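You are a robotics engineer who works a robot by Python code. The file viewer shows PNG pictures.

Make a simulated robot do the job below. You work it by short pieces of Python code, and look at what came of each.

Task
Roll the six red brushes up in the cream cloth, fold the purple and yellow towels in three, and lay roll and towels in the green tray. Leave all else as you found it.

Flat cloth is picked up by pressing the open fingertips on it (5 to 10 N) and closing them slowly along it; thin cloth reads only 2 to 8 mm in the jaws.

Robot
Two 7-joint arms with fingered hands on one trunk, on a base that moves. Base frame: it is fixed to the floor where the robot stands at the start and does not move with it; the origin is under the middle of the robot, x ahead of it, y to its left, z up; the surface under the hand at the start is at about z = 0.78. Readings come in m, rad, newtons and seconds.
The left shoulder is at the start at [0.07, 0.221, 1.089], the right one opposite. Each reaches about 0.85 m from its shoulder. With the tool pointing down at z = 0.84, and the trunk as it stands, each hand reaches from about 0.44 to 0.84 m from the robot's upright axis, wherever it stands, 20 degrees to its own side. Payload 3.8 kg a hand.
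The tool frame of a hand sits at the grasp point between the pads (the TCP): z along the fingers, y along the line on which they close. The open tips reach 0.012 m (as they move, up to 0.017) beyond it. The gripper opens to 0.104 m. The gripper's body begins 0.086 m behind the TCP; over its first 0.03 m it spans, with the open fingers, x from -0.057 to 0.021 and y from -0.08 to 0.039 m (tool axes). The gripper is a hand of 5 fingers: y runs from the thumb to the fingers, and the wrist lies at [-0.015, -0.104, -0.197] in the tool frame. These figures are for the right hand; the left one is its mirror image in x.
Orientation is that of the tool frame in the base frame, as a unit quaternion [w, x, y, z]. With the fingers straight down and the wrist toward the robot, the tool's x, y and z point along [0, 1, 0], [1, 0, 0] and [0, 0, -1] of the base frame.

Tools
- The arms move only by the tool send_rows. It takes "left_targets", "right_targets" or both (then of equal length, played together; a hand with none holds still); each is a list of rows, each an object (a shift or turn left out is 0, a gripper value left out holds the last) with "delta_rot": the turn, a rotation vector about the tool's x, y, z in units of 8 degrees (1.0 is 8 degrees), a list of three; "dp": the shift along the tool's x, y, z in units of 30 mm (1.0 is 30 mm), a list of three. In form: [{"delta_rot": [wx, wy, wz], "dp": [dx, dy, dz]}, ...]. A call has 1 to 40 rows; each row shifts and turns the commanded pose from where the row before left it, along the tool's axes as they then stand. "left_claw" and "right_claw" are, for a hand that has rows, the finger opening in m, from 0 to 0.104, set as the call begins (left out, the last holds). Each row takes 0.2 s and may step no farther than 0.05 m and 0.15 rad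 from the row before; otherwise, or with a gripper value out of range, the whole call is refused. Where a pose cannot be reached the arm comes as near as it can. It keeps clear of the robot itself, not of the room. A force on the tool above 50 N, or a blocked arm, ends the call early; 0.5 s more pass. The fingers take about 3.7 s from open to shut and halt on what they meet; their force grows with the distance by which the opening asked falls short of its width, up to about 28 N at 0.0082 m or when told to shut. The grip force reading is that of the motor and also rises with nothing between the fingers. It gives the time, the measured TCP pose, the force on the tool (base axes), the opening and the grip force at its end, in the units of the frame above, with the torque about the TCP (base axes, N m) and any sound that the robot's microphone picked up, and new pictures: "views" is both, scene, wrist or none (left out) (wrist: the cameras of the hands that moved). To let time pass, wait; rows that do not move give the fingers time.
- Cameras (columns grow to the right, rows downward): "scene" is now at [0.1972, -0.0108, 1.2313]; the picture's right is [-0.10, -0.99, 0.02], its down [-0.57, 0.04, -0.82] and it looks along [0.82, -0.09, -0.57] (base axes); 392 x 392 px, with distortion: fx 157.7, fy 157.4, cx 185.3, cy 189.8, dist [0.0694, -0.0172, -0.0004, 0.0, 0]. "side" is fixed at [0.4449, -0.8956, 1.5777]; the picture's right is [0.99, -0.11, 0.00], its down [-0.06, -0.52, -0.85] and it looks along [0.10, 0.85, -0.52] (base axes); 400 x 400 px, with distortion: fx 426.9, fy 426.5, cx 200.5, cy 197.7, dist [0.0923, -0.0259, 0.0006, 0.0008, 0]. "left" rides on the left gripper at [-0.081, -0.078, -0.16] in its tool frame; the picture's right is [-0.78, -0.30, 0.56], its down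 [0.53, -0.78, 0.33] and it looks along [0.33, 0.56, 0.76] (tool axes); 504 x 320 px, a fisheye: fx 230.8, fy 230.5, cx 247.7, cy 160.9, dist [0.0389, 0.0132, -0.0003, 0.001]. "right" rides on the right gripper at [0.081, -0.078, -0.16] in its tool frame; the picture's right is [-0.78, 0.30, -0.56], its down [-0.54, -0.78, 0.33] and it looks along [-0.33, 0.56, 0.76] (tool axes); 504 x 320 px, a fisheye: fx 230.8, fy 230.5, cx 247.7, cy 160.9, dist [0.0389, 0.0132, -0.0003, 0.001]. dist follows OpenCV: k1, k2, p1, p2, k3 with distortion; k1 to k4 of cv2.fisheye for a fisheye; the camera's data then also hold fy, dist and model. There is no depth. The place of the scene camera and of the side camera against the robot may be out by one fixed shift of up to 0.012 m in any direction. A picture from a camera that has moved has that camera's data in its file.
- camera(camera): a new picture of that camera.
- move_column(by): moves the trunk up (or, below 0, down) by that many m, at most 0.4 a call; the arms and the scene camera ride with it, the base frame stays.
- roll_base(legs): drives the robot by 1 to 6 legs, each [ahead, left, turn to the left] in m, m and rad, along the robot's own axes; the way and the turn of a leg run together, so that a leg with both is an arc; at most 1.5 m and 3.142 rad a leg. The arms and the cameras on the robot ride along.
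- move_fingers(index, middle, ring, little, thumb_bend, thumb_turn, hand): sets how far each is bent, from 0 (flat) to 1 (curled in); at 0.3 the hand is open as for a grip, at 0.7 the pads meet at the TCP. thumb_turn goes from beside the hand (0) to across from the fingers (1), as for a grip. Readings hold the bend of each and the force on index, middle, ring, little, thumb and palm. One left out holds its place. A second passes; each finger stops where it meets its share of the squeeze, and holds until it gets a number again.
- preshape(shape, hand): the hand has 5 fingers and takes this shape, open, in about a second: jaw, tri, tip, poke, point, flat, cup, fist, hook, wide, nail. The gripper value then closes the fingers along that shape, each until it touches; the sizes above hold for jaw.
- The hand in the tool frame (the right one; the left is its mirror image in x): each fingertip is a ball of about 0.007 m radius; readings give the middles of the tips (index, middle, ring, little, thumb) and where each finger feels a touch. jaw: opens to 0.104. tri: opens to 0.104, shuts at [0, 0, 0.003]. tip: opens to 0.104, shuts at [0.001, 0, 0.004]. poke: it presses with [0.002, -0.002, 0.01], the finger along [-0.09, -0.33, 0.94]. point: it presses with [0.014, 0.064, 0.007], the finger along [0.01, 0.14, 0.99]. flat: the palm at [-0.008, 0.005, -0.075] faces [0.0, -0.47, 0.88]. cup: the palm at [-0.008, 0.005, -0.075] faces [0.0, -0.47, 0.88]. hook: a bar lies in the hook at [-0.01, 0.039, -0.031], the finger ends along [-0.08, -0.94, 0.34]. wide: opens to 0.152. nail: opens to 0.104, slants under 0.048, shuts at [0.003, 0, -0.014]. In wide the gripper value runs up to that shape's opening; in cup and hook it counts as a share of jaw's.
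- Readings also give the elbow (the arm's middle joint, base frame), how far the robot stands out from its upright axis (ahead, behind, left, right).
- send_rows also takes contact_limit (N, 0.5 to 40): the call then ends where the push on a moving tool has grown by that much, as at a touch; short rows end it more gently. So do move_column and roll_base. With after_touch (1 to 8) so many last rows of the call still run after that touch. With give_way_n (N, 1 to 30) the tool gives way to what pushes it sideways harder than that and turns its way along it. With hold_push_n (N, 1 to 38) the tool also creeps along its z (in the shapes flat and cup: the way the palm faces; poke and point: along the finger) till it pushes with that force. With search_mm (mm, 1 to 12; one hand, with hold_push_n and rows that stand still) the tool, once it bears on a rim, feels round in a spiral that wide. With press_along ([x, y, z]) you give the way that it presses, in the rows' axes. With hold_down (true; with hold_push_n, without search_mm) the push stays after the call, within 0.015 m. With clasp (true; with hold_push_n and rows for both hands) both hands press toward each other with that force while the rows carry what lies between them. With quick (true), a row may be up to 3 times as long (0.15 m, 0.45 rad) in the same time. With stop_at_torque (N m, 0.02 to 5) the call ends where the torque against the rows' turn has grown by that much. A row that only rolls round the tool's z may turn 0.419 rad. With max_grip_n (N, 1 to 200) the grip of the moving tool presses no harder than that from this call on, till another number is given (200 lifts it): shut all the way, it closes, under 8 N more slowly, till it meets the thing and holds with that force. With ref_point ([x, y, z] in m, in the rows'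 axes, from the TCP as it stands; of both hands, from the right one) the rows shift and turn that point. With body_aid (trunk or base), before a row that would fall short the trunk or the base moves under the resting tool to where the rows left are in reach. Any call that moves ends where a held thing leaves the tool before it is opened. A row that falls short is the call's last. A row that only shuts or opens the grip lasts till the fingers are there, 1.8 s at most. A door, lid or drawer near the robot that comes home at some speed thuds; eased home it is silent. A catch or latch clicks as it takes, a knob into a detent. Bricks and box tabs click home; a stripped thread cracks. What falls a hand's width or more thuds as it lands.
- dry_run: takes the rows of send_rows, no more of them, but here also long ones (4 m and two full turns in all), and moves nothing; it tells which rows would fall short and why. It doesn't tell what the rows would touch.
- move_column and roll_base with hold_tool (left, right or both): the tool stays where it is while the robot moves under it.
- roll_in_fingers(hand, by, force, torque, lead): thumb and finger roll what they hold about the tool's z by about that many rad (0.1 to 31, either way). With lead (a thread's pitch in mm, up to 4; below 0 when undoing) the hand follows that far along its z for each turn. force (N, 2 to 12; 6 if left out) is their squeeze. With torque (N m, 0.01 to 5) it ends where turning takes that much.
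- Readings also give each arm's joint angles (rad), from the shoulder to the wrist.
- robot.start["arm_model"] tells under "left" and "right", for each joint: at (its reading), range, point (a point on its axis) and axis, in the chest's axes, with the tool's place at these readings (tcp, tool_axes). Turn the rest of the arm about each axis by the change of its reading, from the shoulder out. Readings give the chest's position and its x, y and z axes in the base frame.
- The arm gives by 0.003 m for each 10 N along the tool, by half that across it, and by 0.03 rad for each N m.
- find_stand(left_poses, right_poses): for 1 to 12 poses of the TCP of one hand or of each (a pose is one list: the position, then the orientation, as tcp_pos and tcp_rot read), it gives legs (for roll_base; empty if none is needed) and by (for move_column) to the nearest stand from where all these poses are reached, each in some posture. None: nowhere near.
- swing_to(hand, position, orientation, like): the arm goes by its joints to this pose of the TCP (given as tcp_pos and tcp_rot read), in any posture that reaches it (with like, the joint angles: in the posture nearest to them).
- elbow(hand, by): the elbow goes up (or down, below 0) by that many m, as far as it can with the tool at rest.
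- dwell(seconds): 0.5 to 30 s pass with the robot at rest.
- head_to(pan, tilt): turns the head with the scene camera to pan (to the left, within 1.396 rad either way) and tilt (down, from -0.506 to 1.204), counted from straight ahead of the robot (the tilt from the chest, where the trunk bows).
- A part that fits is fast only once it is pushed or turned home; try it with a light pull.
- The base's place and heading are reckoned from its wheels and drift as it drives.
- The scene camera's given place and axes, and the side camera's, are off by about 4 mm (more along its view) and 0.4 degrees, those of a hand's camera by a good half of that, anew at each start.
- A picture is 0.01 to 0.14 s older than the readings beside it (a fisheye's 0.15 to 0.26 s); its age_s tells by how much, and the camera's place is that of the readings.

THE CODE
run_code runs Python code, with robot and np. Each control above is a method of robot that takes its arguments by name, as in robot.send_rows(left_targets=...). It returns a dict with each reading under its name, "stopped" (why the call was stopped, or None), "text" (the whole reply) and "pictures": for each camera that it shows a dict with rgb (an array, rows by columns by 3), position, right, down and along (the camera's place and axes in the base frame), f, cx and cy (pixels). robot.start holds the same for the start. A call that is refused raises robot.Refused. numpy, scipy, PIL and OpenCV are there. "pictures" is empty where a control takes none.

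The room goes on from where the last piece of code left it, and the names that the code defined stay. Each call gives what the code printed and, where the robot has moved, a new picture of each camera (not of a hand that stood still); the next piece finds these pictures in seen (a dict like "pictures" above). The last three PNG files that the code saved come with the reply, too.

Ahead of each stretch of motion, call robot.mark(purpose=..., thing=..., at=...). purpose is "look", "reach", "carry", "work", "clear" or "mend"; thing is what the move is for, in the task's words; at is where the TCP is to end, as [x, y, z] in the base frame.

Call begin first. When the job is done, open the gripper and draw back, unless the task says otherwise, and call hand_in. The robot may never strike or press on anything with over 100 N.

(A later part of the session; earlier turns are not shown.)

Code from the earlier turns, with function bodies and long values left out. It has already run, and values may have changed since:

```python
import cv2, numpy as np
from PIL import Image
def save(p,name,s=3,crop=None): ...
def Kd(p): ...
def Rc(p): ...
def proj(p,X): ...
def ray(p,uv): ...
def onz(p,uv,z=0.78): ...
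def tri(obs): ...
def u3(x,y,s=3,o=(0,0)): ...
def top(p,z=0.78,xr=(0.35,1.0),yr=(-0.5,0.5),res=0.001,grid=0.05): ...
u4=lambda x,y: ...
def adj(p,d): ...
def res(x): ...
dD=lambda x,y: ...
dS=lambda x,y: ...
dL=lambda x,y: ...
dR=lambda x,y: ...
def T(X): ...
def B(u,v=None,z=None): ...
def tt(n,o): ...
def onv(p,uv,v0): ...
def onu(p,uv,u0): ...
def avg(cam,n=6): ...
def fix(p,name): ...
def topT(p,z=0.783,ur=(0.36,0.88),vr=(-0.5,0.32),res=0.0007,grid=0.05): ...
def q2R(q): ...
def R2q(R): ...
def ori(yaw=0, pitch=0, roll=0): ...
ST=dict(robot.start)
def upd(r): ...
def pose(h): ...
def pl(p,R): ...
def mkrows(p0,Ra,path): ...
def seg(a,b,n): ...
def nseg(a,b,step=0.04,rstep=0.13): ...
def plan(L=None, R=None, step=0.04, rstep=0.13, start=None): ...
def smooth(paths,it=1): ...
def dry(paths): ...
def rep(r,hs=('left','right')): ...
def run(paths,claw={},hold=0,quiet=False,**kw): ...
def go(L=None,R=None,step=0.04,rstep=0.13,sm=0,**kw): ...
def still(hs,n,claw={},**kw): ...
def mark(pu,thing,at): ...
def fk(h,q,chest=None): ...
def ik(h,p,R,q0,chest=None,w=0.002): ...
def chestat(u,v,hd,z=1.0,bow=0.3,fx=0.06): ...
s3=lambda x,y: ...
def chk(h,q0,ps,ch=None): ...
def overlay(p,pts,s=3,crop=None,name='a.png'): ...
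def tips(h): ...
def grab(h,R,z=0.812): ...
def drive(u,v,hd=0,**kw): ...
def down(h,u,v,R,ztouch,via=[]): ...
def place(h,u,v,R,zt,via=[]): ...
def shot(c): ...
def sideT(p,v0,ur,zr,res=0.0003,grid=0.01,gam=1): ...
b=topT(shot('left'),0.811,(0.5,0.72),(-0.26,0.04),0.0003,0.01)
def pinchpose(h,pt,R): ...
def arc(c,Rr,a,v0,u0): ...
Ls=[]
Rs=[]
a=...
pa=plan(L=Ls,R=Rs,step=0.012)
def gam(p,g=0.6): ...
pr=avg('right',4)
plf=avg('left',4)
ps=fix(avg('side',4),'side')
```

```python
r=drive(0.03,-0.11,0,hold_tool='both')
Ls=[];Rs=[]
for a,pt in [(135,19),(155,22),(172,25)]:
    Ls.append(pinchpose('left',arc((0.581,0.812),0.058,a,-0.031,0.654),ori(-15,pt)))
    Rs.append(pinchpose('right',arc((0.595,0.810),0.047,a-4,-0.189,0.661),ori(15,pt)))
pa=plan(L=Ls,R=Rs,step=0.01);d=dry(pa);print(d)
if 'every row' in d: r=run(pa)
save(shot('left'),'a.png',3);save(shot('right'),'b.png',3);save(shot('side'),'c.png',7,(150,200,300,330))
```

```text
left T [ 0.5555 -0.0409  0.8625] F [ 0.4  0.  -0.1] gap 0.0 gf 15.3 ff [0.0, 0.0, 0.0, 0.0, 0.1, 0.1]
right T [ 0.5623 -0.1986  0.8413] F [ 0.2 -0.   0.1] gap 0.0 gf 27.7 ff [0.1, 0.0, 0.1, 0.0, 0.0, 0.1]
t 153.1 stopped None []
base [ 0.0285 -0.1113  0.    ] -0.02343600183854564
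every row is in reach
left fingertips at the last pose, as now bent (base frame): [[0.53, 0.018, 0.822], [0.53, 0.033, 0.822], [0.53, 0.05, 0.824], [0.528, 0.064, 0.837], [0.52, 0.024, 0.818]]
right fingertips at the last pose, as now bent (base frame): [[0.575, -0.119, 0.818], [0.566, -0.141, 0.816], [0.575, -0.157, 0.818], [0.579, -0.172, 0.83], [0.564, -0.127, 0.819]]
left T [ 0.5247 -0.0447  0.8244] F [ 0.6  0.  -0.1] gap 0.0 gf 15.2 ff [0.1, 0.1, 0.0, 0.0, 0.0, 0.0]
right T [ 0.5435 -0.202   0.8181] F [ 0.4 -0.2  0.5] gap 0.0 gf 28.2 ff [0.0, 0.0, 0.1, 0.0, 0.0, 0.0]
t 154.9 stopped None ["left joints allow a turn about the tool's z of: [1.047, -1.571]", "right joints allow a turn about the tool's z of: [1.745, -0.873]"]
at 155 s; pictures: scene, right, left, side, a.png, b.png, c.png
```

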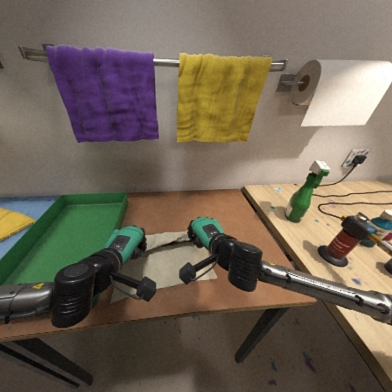

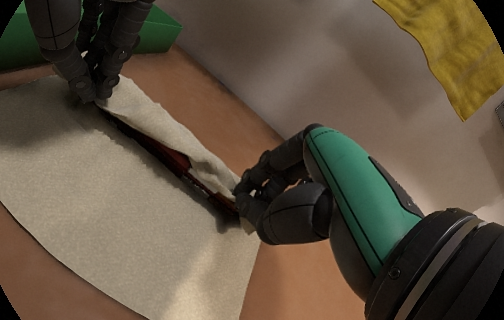

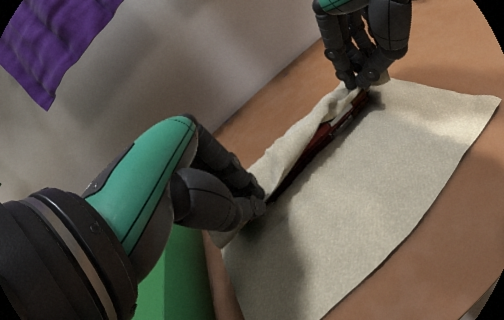

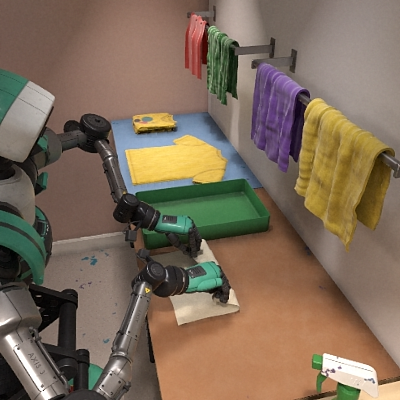

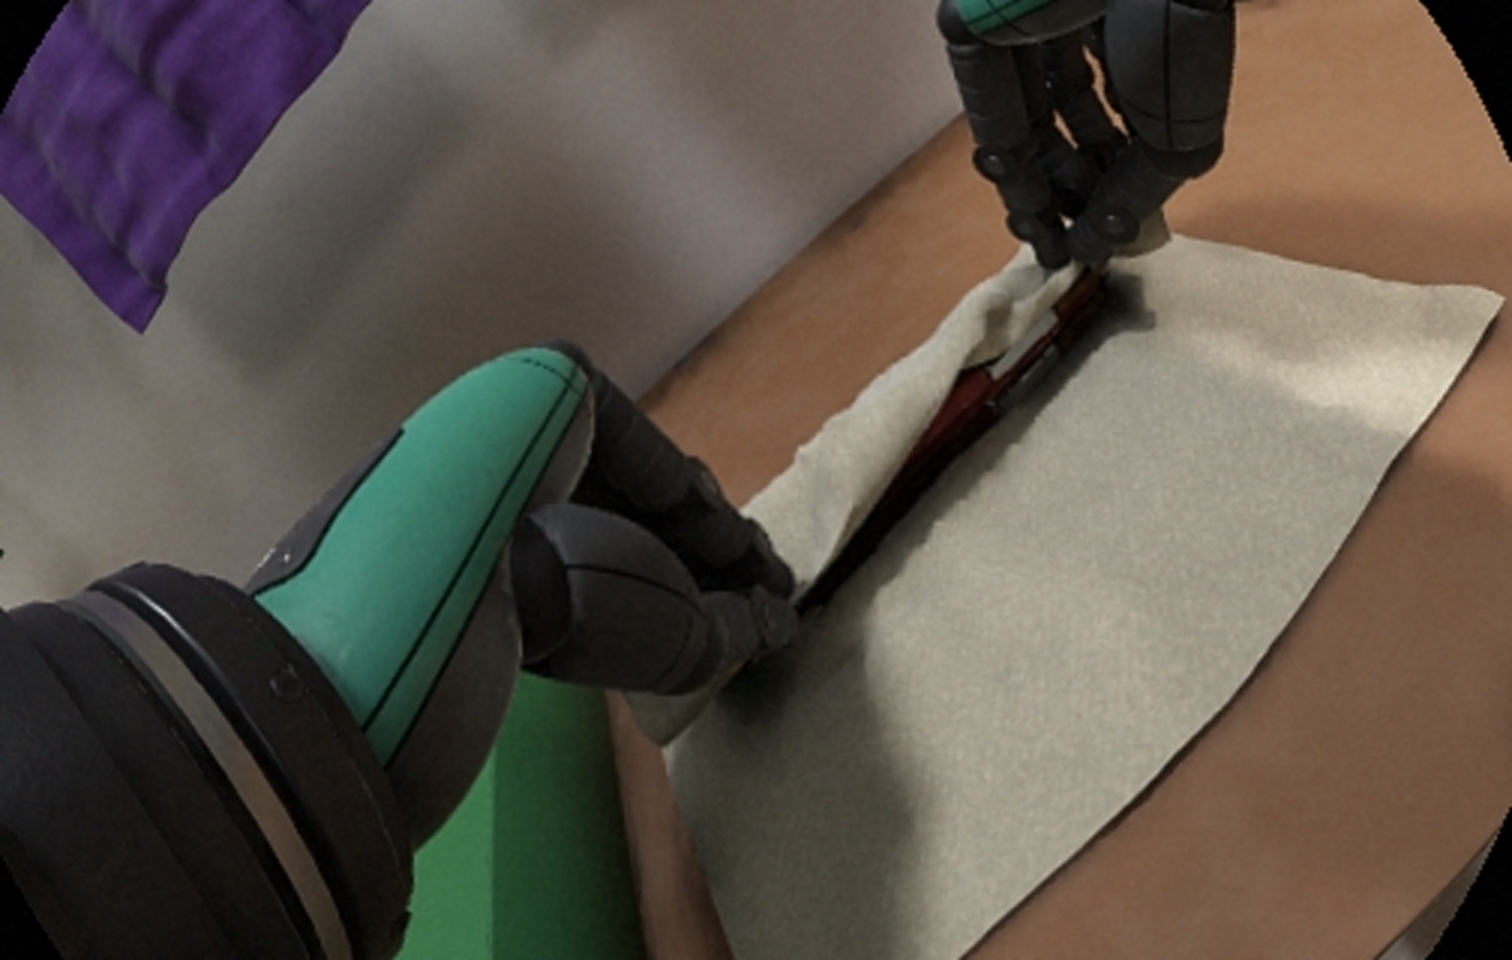

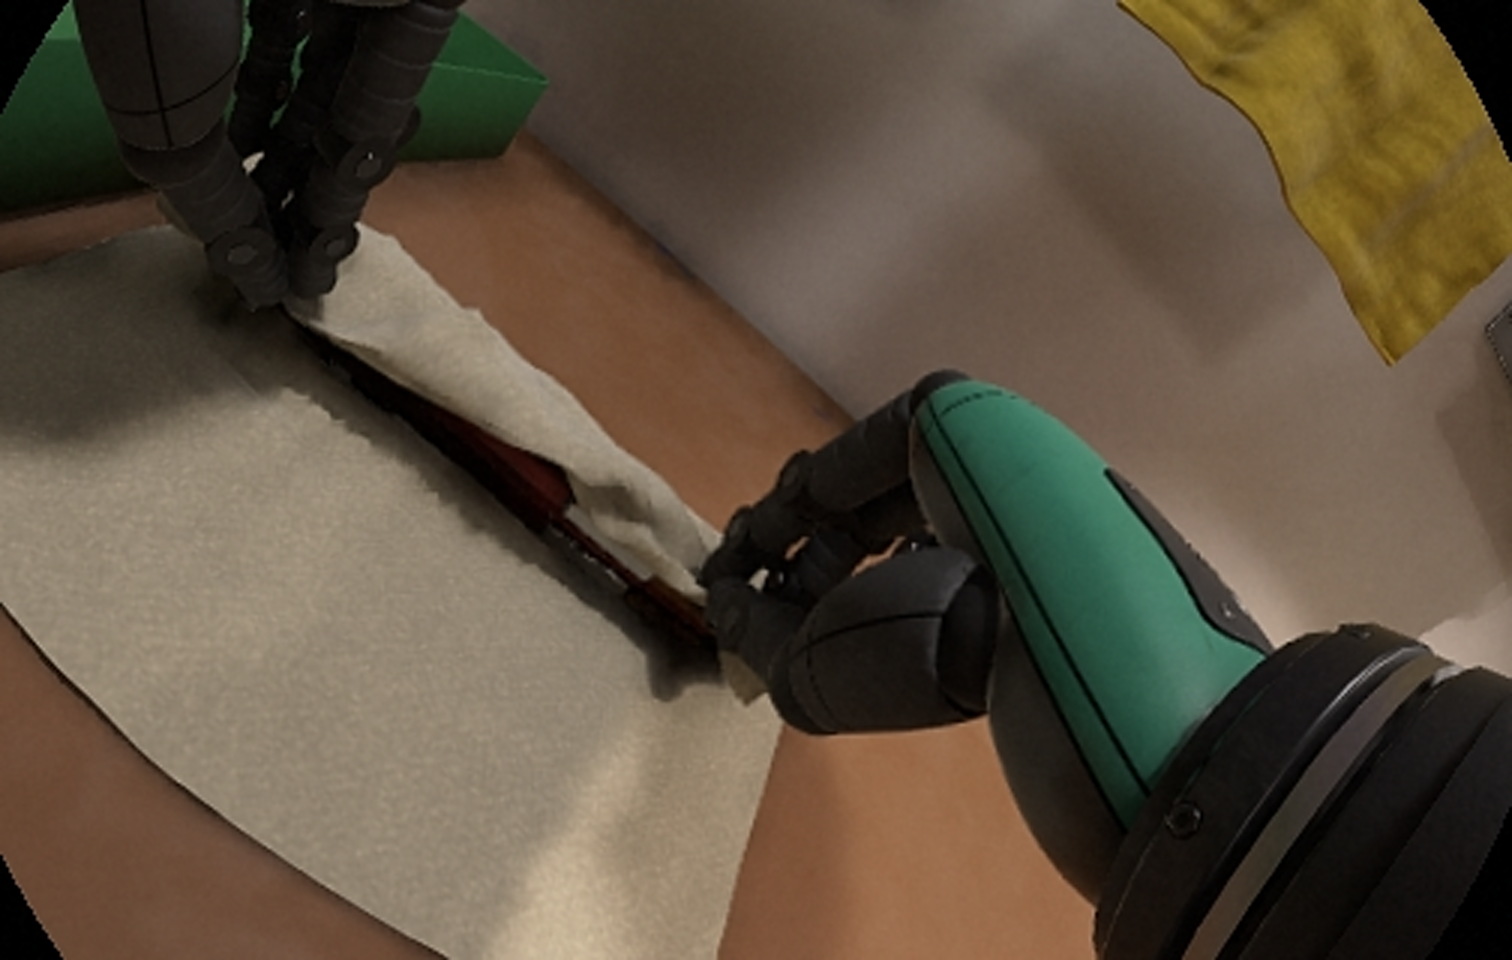

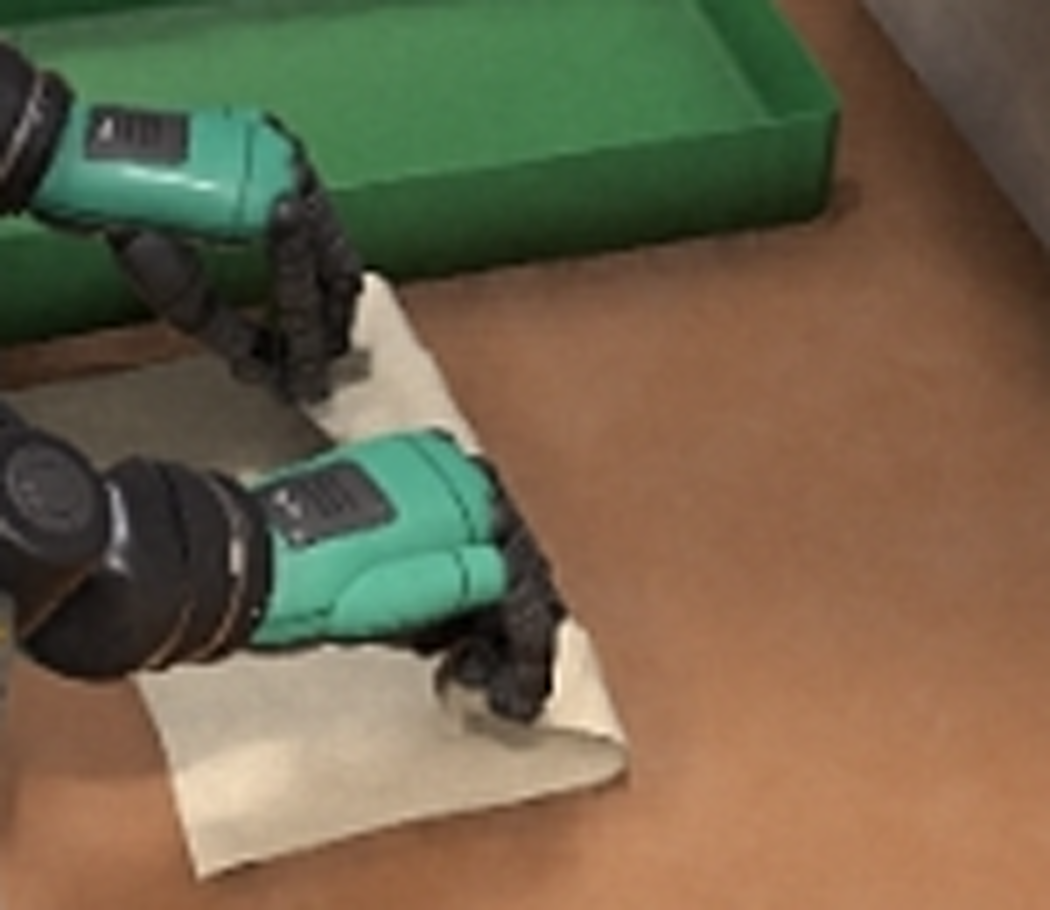

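```python
Ls=[pinchpose('left',p,ori(-15,25)) for p in[(0.521,-0.044,0.808),(0.523,-0.044,0.797)]]
Rs=[pinchpose('right',p,ori(15,25)) for p in[(0.541,-0.201,0.808),(0.540,-0.201,0.795)]]
r=go(L=Ls,R=Rs,step=0.004,contact_limit=4)
save(shot('left'),'a.png',5,(200,50,450,270));save(shot('right'),'b.png',5,(40,40,290,260));save(shot('side'),'c.png',10,(160,220,270,330))
```

```text
left T [ 0.5217 -0.0441  0.8152] F [0.4 0.  0. ] gap 0.0 gf 15.1 ff [0.0, 0.0, 0.0, 0.0, 0.0, 0.0]
right T [ 0.5352 -0.2017  0.81  ] F [0.  0.1 0.5] gap 0.0 gf 28.2 ff [0.1, 0.1, 0.1, 0.1, 0.0, 0.0]
t 156.5 stopped stopped in row 5 (right hand): the force on the tool changed by as much as was asked; the commanded pose now lies on the row's line, as far along as the tool got ["left joints allow a turn about the tool's z of: [1.222, -1.571]", "right joints allow a turn about the tool's z of: [1.745, -0.873]", "stopped in row 5 (right hand): the force on the tool changed by as much as was asked; the commanded pose now lies on the row's line, as far along as the tool got"]
at 157 s; pictures: scene, right, left, side, a.png, b.png, c.png
```

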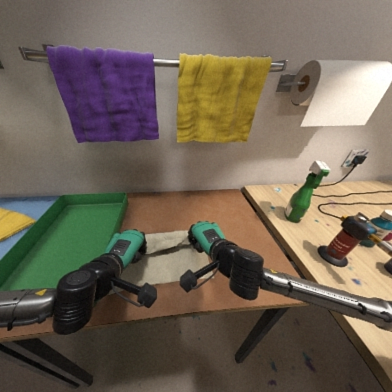

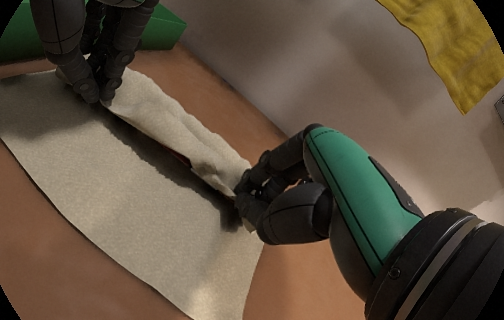

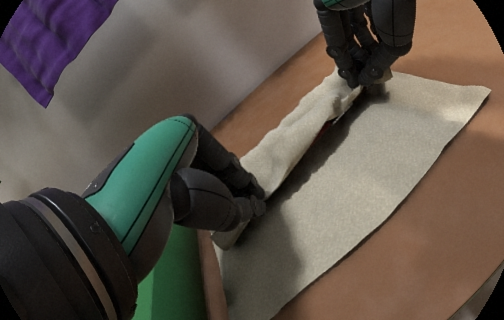

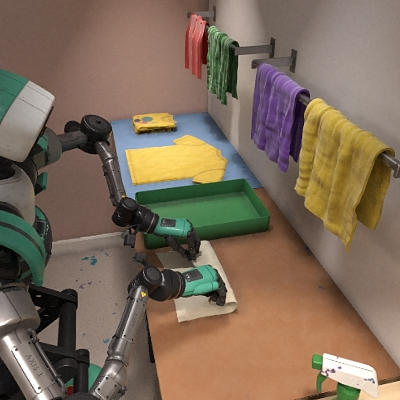

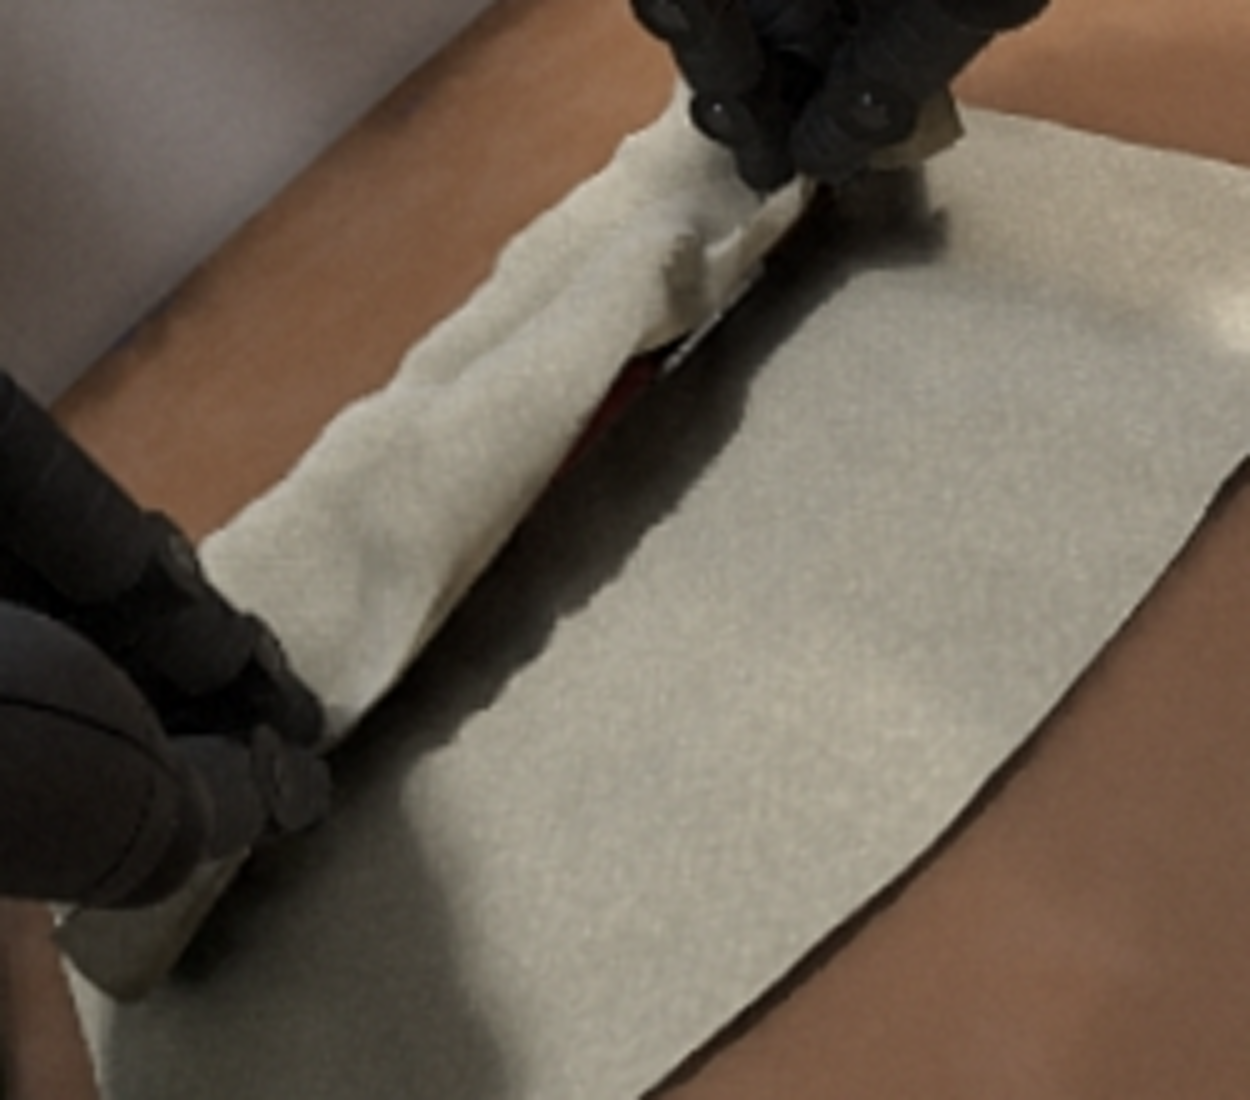

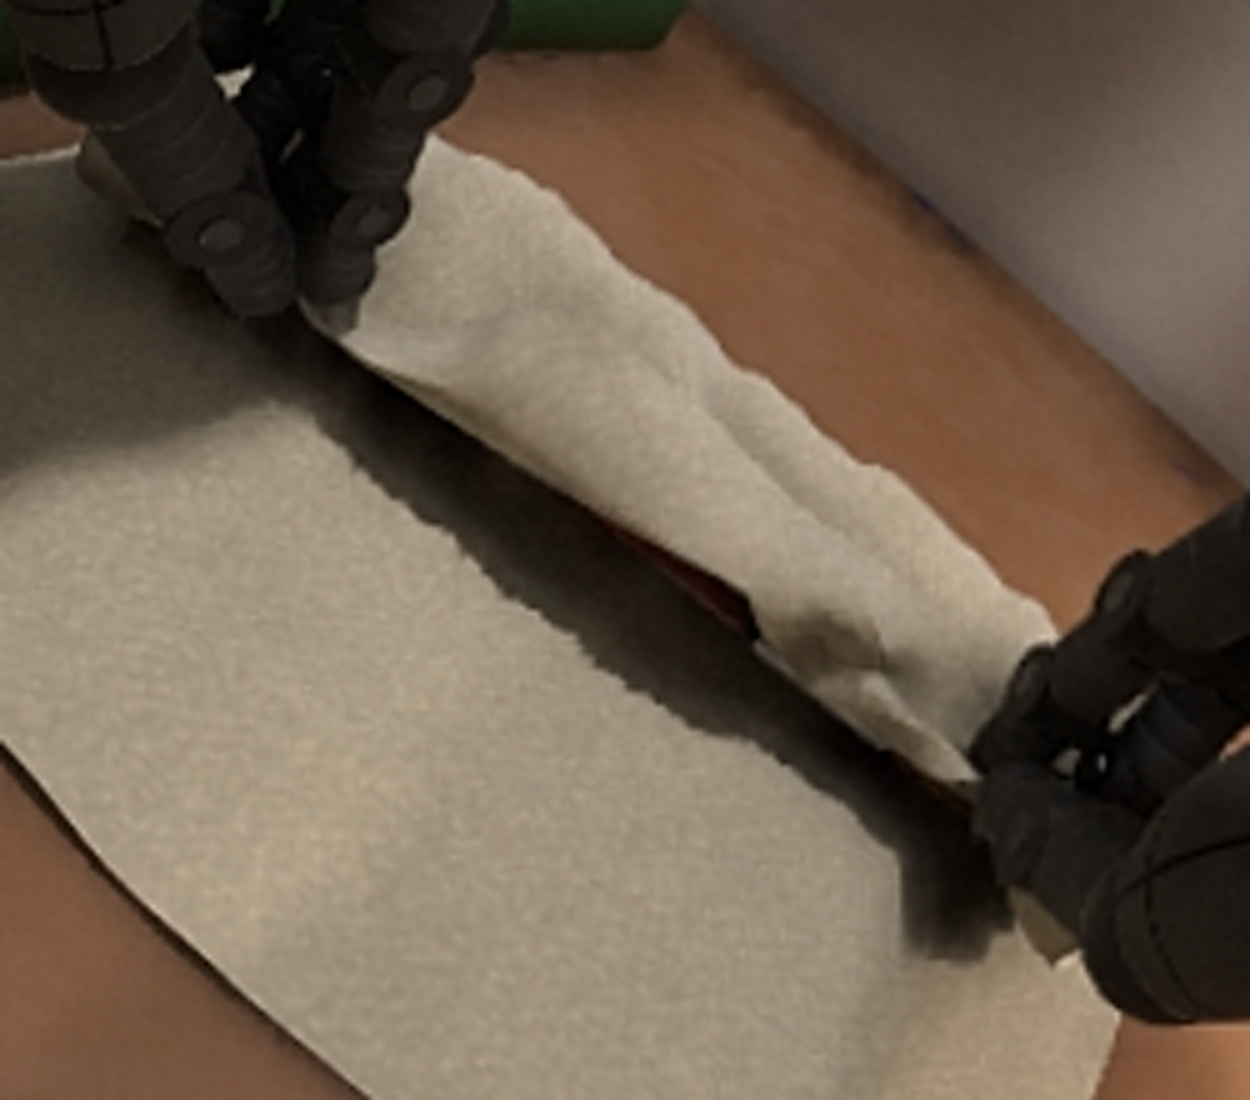

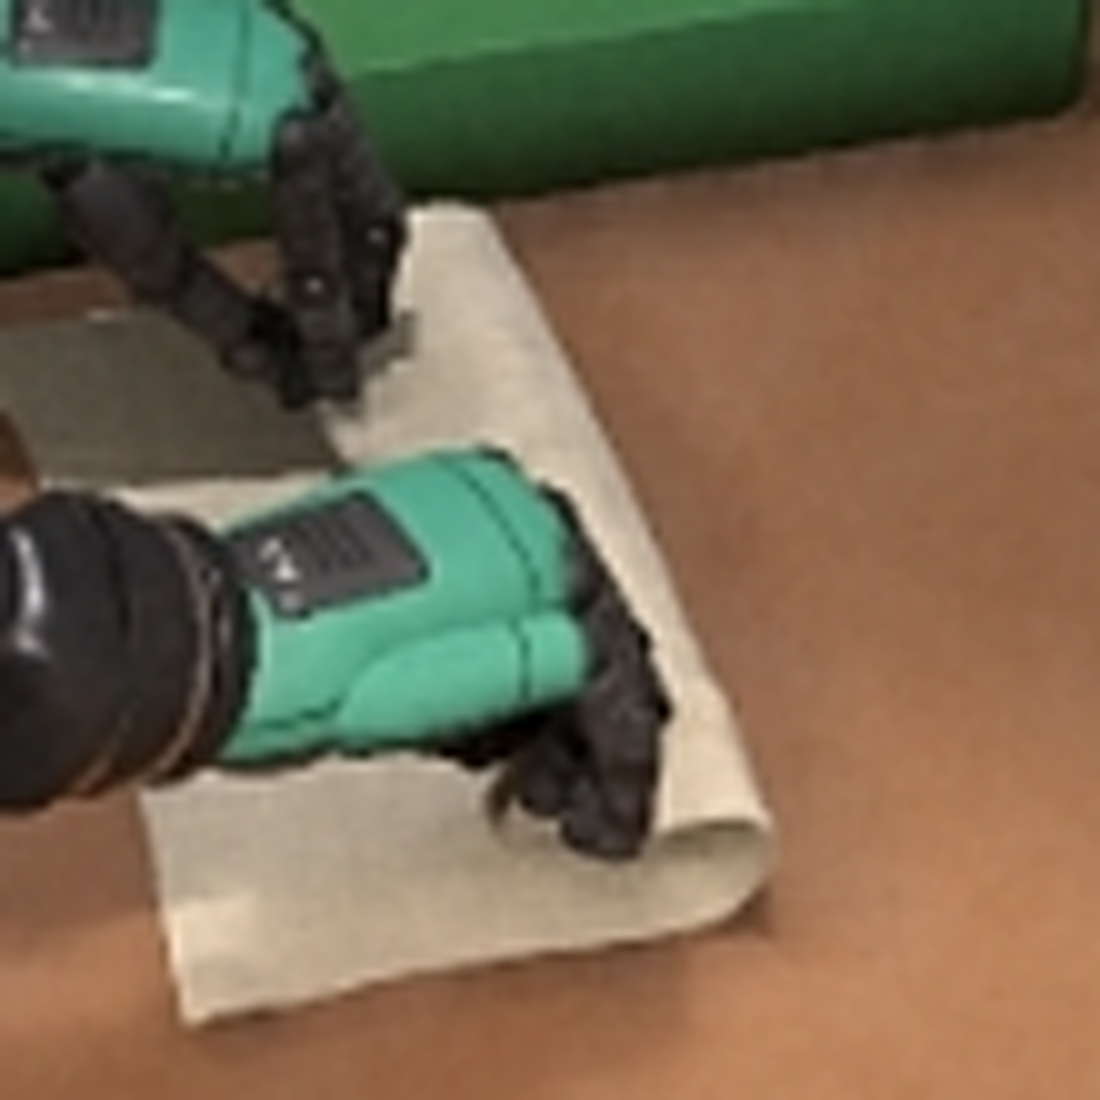

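```python
Ls=[pinchpose('left',p,ori(-15,25)) for p in[(0.516,-0.0445,0.804),(0.516,-0.0445,0.7965)]]
Rs=[pinchpose('right',p,ori(15,25)) for p in[(0.531,-0.202,0.803),(0.530,-0.202,0.795)]]
r=go(L=Ls,R=Rs,step=0.004,contact_limit=10)
save(shot('left'),'a.png',5,(200,50,450,270));save(shot('right'),'b.png',5,(40,40,290,260));save(shot('side'),'c.png',10,(160,220,270,330))
```

```text
left T [ 0.5154 -0.0454  0.8043] F [-1.1  0.1  4.9] gap 0.0 gf 14.9 ff [0.0, 0.1, 0.1, 0.0, 0.1, 0.0]
right T [ 0.5232 -0.2036  0.7964] F [-1.1 -0.3  4.7] gap 0.0 gf 28.2 ff [0.2, 0.0, 0.0, 0.0, 0.0, 0.0]
t 158.4 stopped None ["left joints allow a turn about the tool's z of: [1.222, -1.571]", "right joints allow a turn about the tool's z of: [1.745, -0.873]"]
at 159 s; pictures: scene, right, left, side, a.png, b.png, c.png
```

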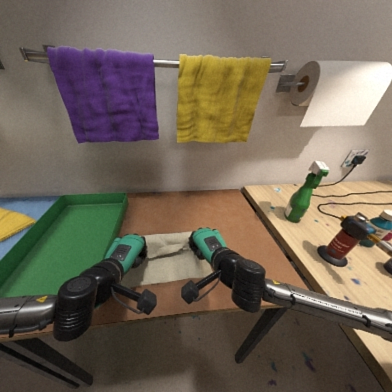

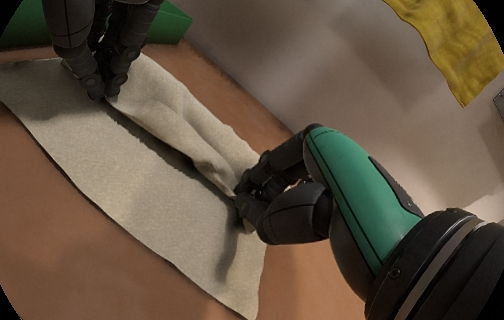

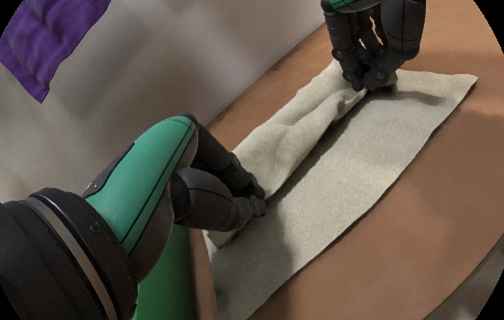

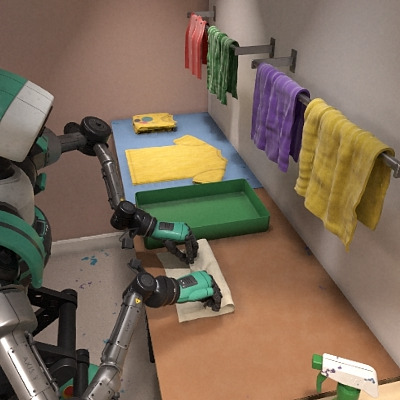

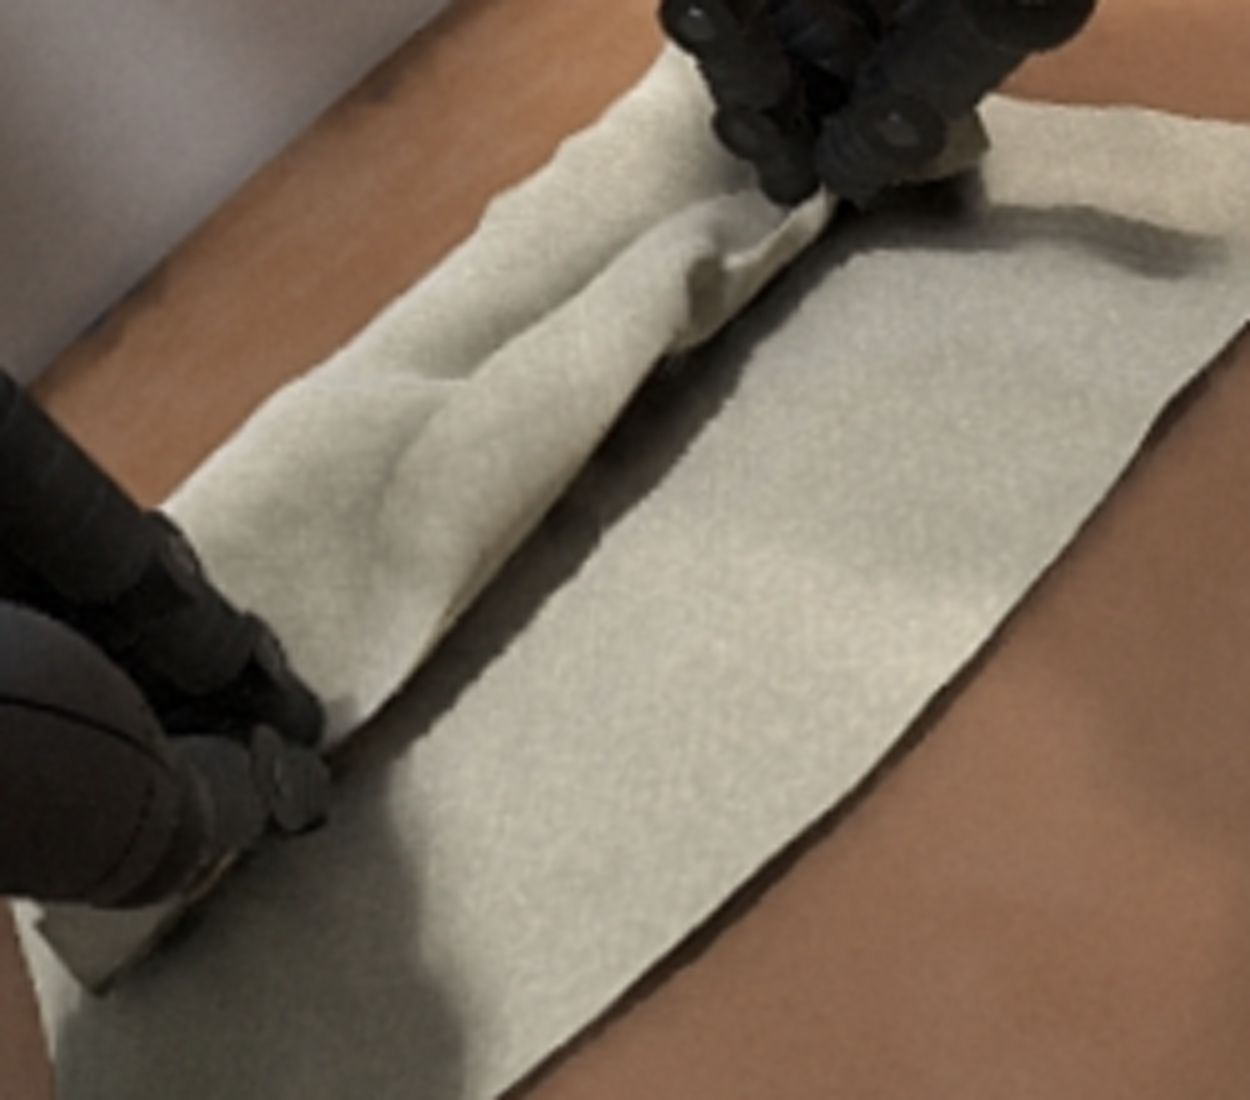

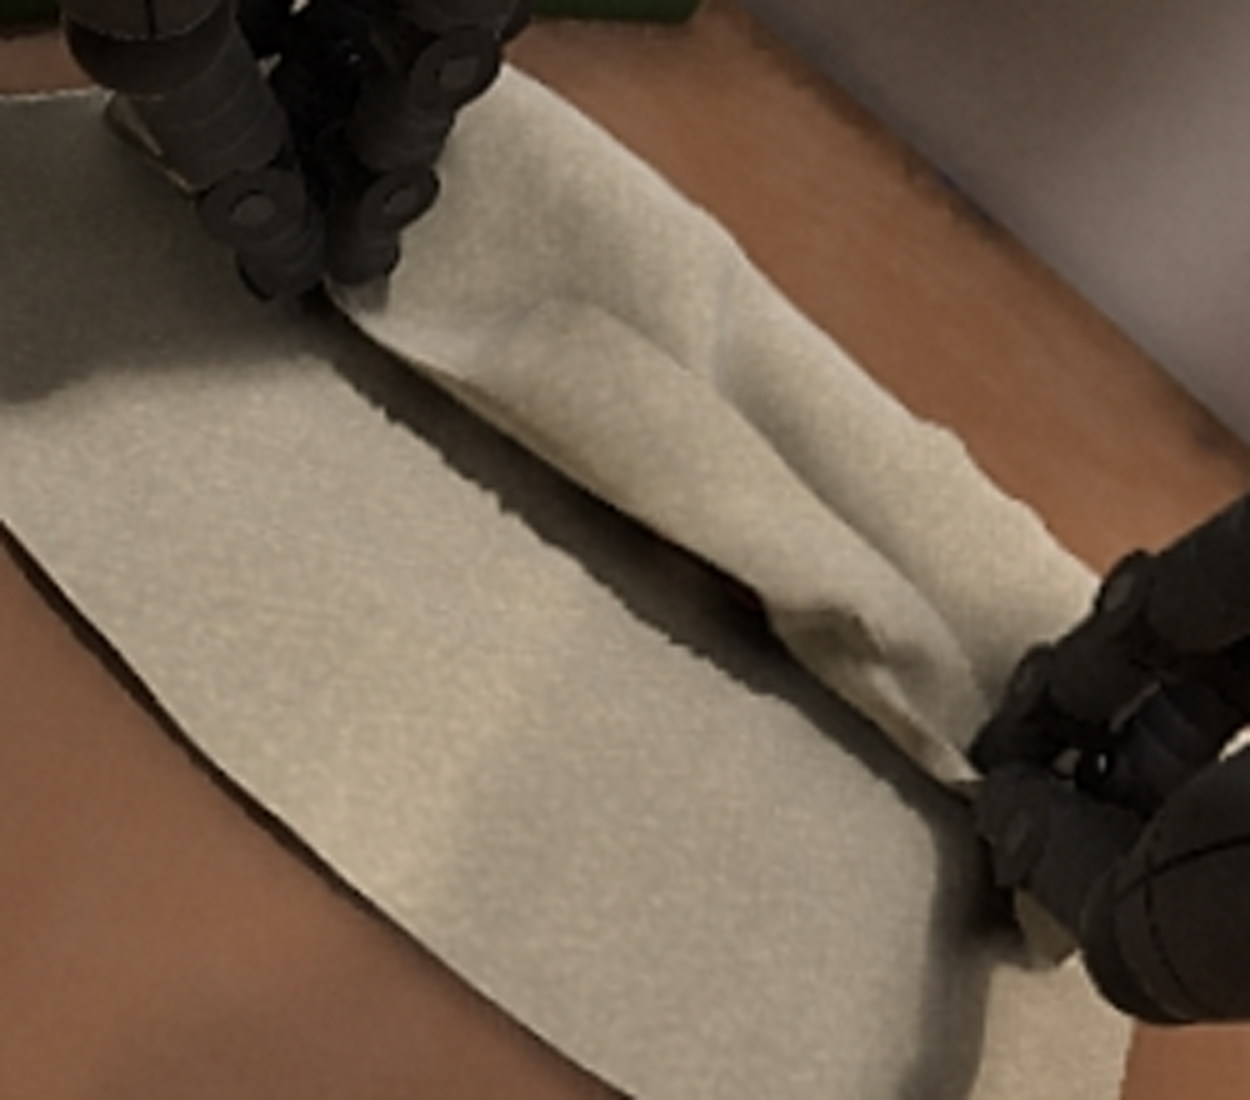

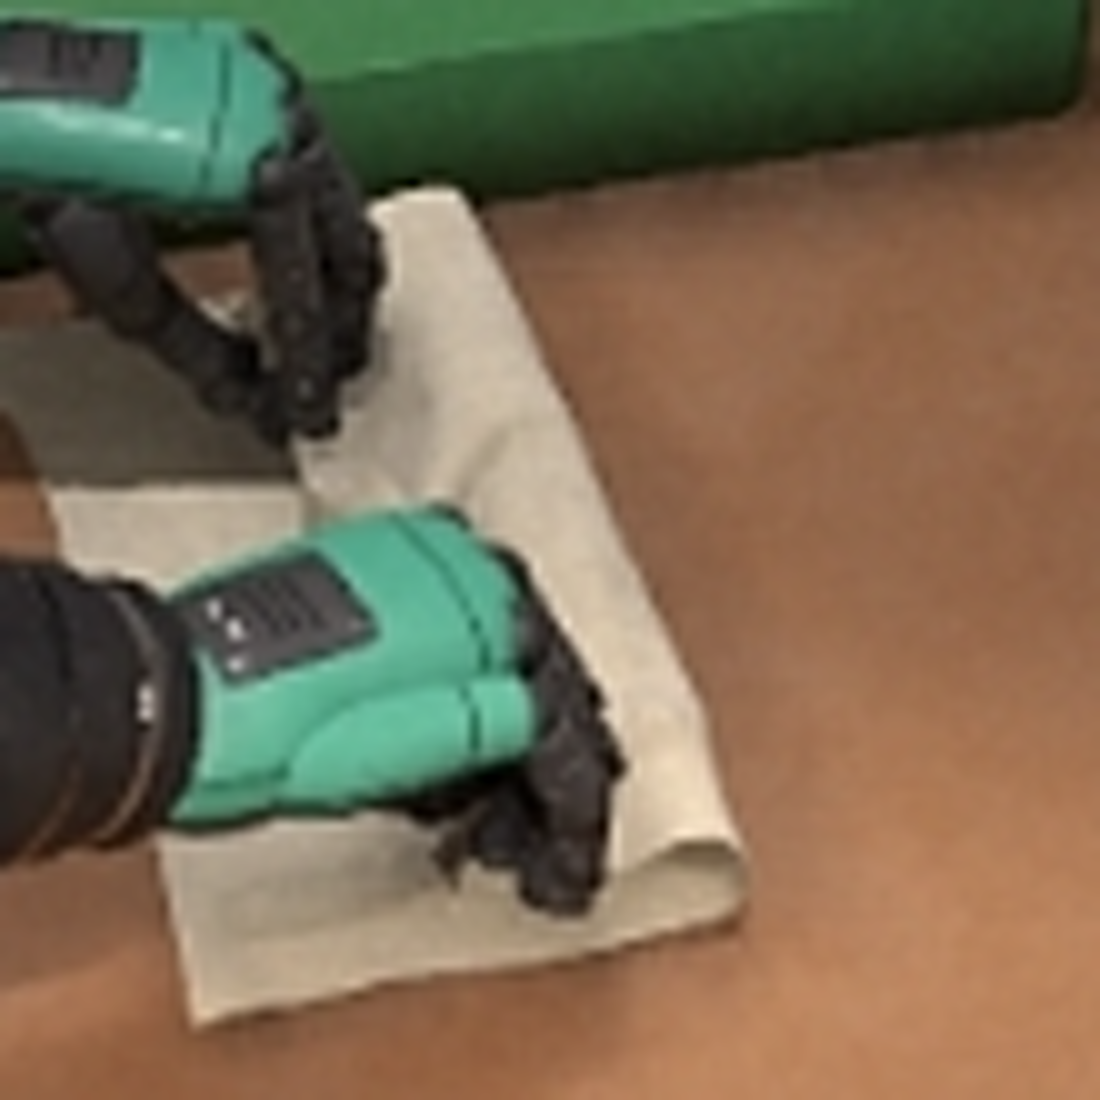

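```python
mark('clear','cream cloth',(0.51,-0.045,0.87))
pL=T(ST['left_tcp_pos']);pR=T(ST['right_tcp_pos'])
go(L=[(pL+[-0.002,0,0.003],ori(-15,25))],R=[(pR+[-0.002,0,0.003],ori(15,25))],quiet=True)
r=still(['left','right'],1,claw={'left':0.018,'right':0.018})
r=go(L=[(pL+[-0.012,0,0.035],ori(-15,25),0.008),((0.52,0.0,0.90),ori(-15,15))],R=[(pR+[-0.012,0,0.035],ori(15,25),0.008),((0.53,-0.21,0.88),ori(12,10))],step=0.02,sm=1)
save(shot('left'),'a.png',3);save(shot('right'),'b.png',3);save(shot('side'),'c.png',10,(150,220,270,330))
```

```text
left T [ 0.5143 -0.0452  0.8041] F [0.1 0.1 0.5] gap 0.0189 gf 0.1 ff [0.1, 0.1, 0.0, 0.0, 0.2, 0.0]
right T [ 0.5235 -0.2033  0.7986] F [2.4 0.7 5.6] gap 0.0179 gf 0.0 ff [0.0, 0.0, 0.0, 0.0, 3.6, 0.0]
t 160.6 stopped None ["left joints allow a turn about the tool's z of: [1.222, -1.571]", "right joints allow a turn about the tool's z of: [1.745, -0.873]"]
left T [ 0.5204 -0.      0.9006] F [ 0.5 -0.3  0.2] gap 0.0189 gf 0.2 ff [0.0, 0.0, 0.0, 0.0, 0.1, 0.0]
right T [ 0.5291 -0.21    0.8773] F [-0.3  0.   0.3] gap 0.017 gf 0.0 ff [0.0, 0.1, 0.1, 0.1, 0.0, 0.0]
t 162.9 stopped None ["left joints allow a turn about the tool's z of: [4.014, -1.745]", "right joints allow a turn about the tool's z of: [1.92, -4.014]"]
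at 163 s; pictures: scene, right, left, side, a.png, b.png, c.png
```

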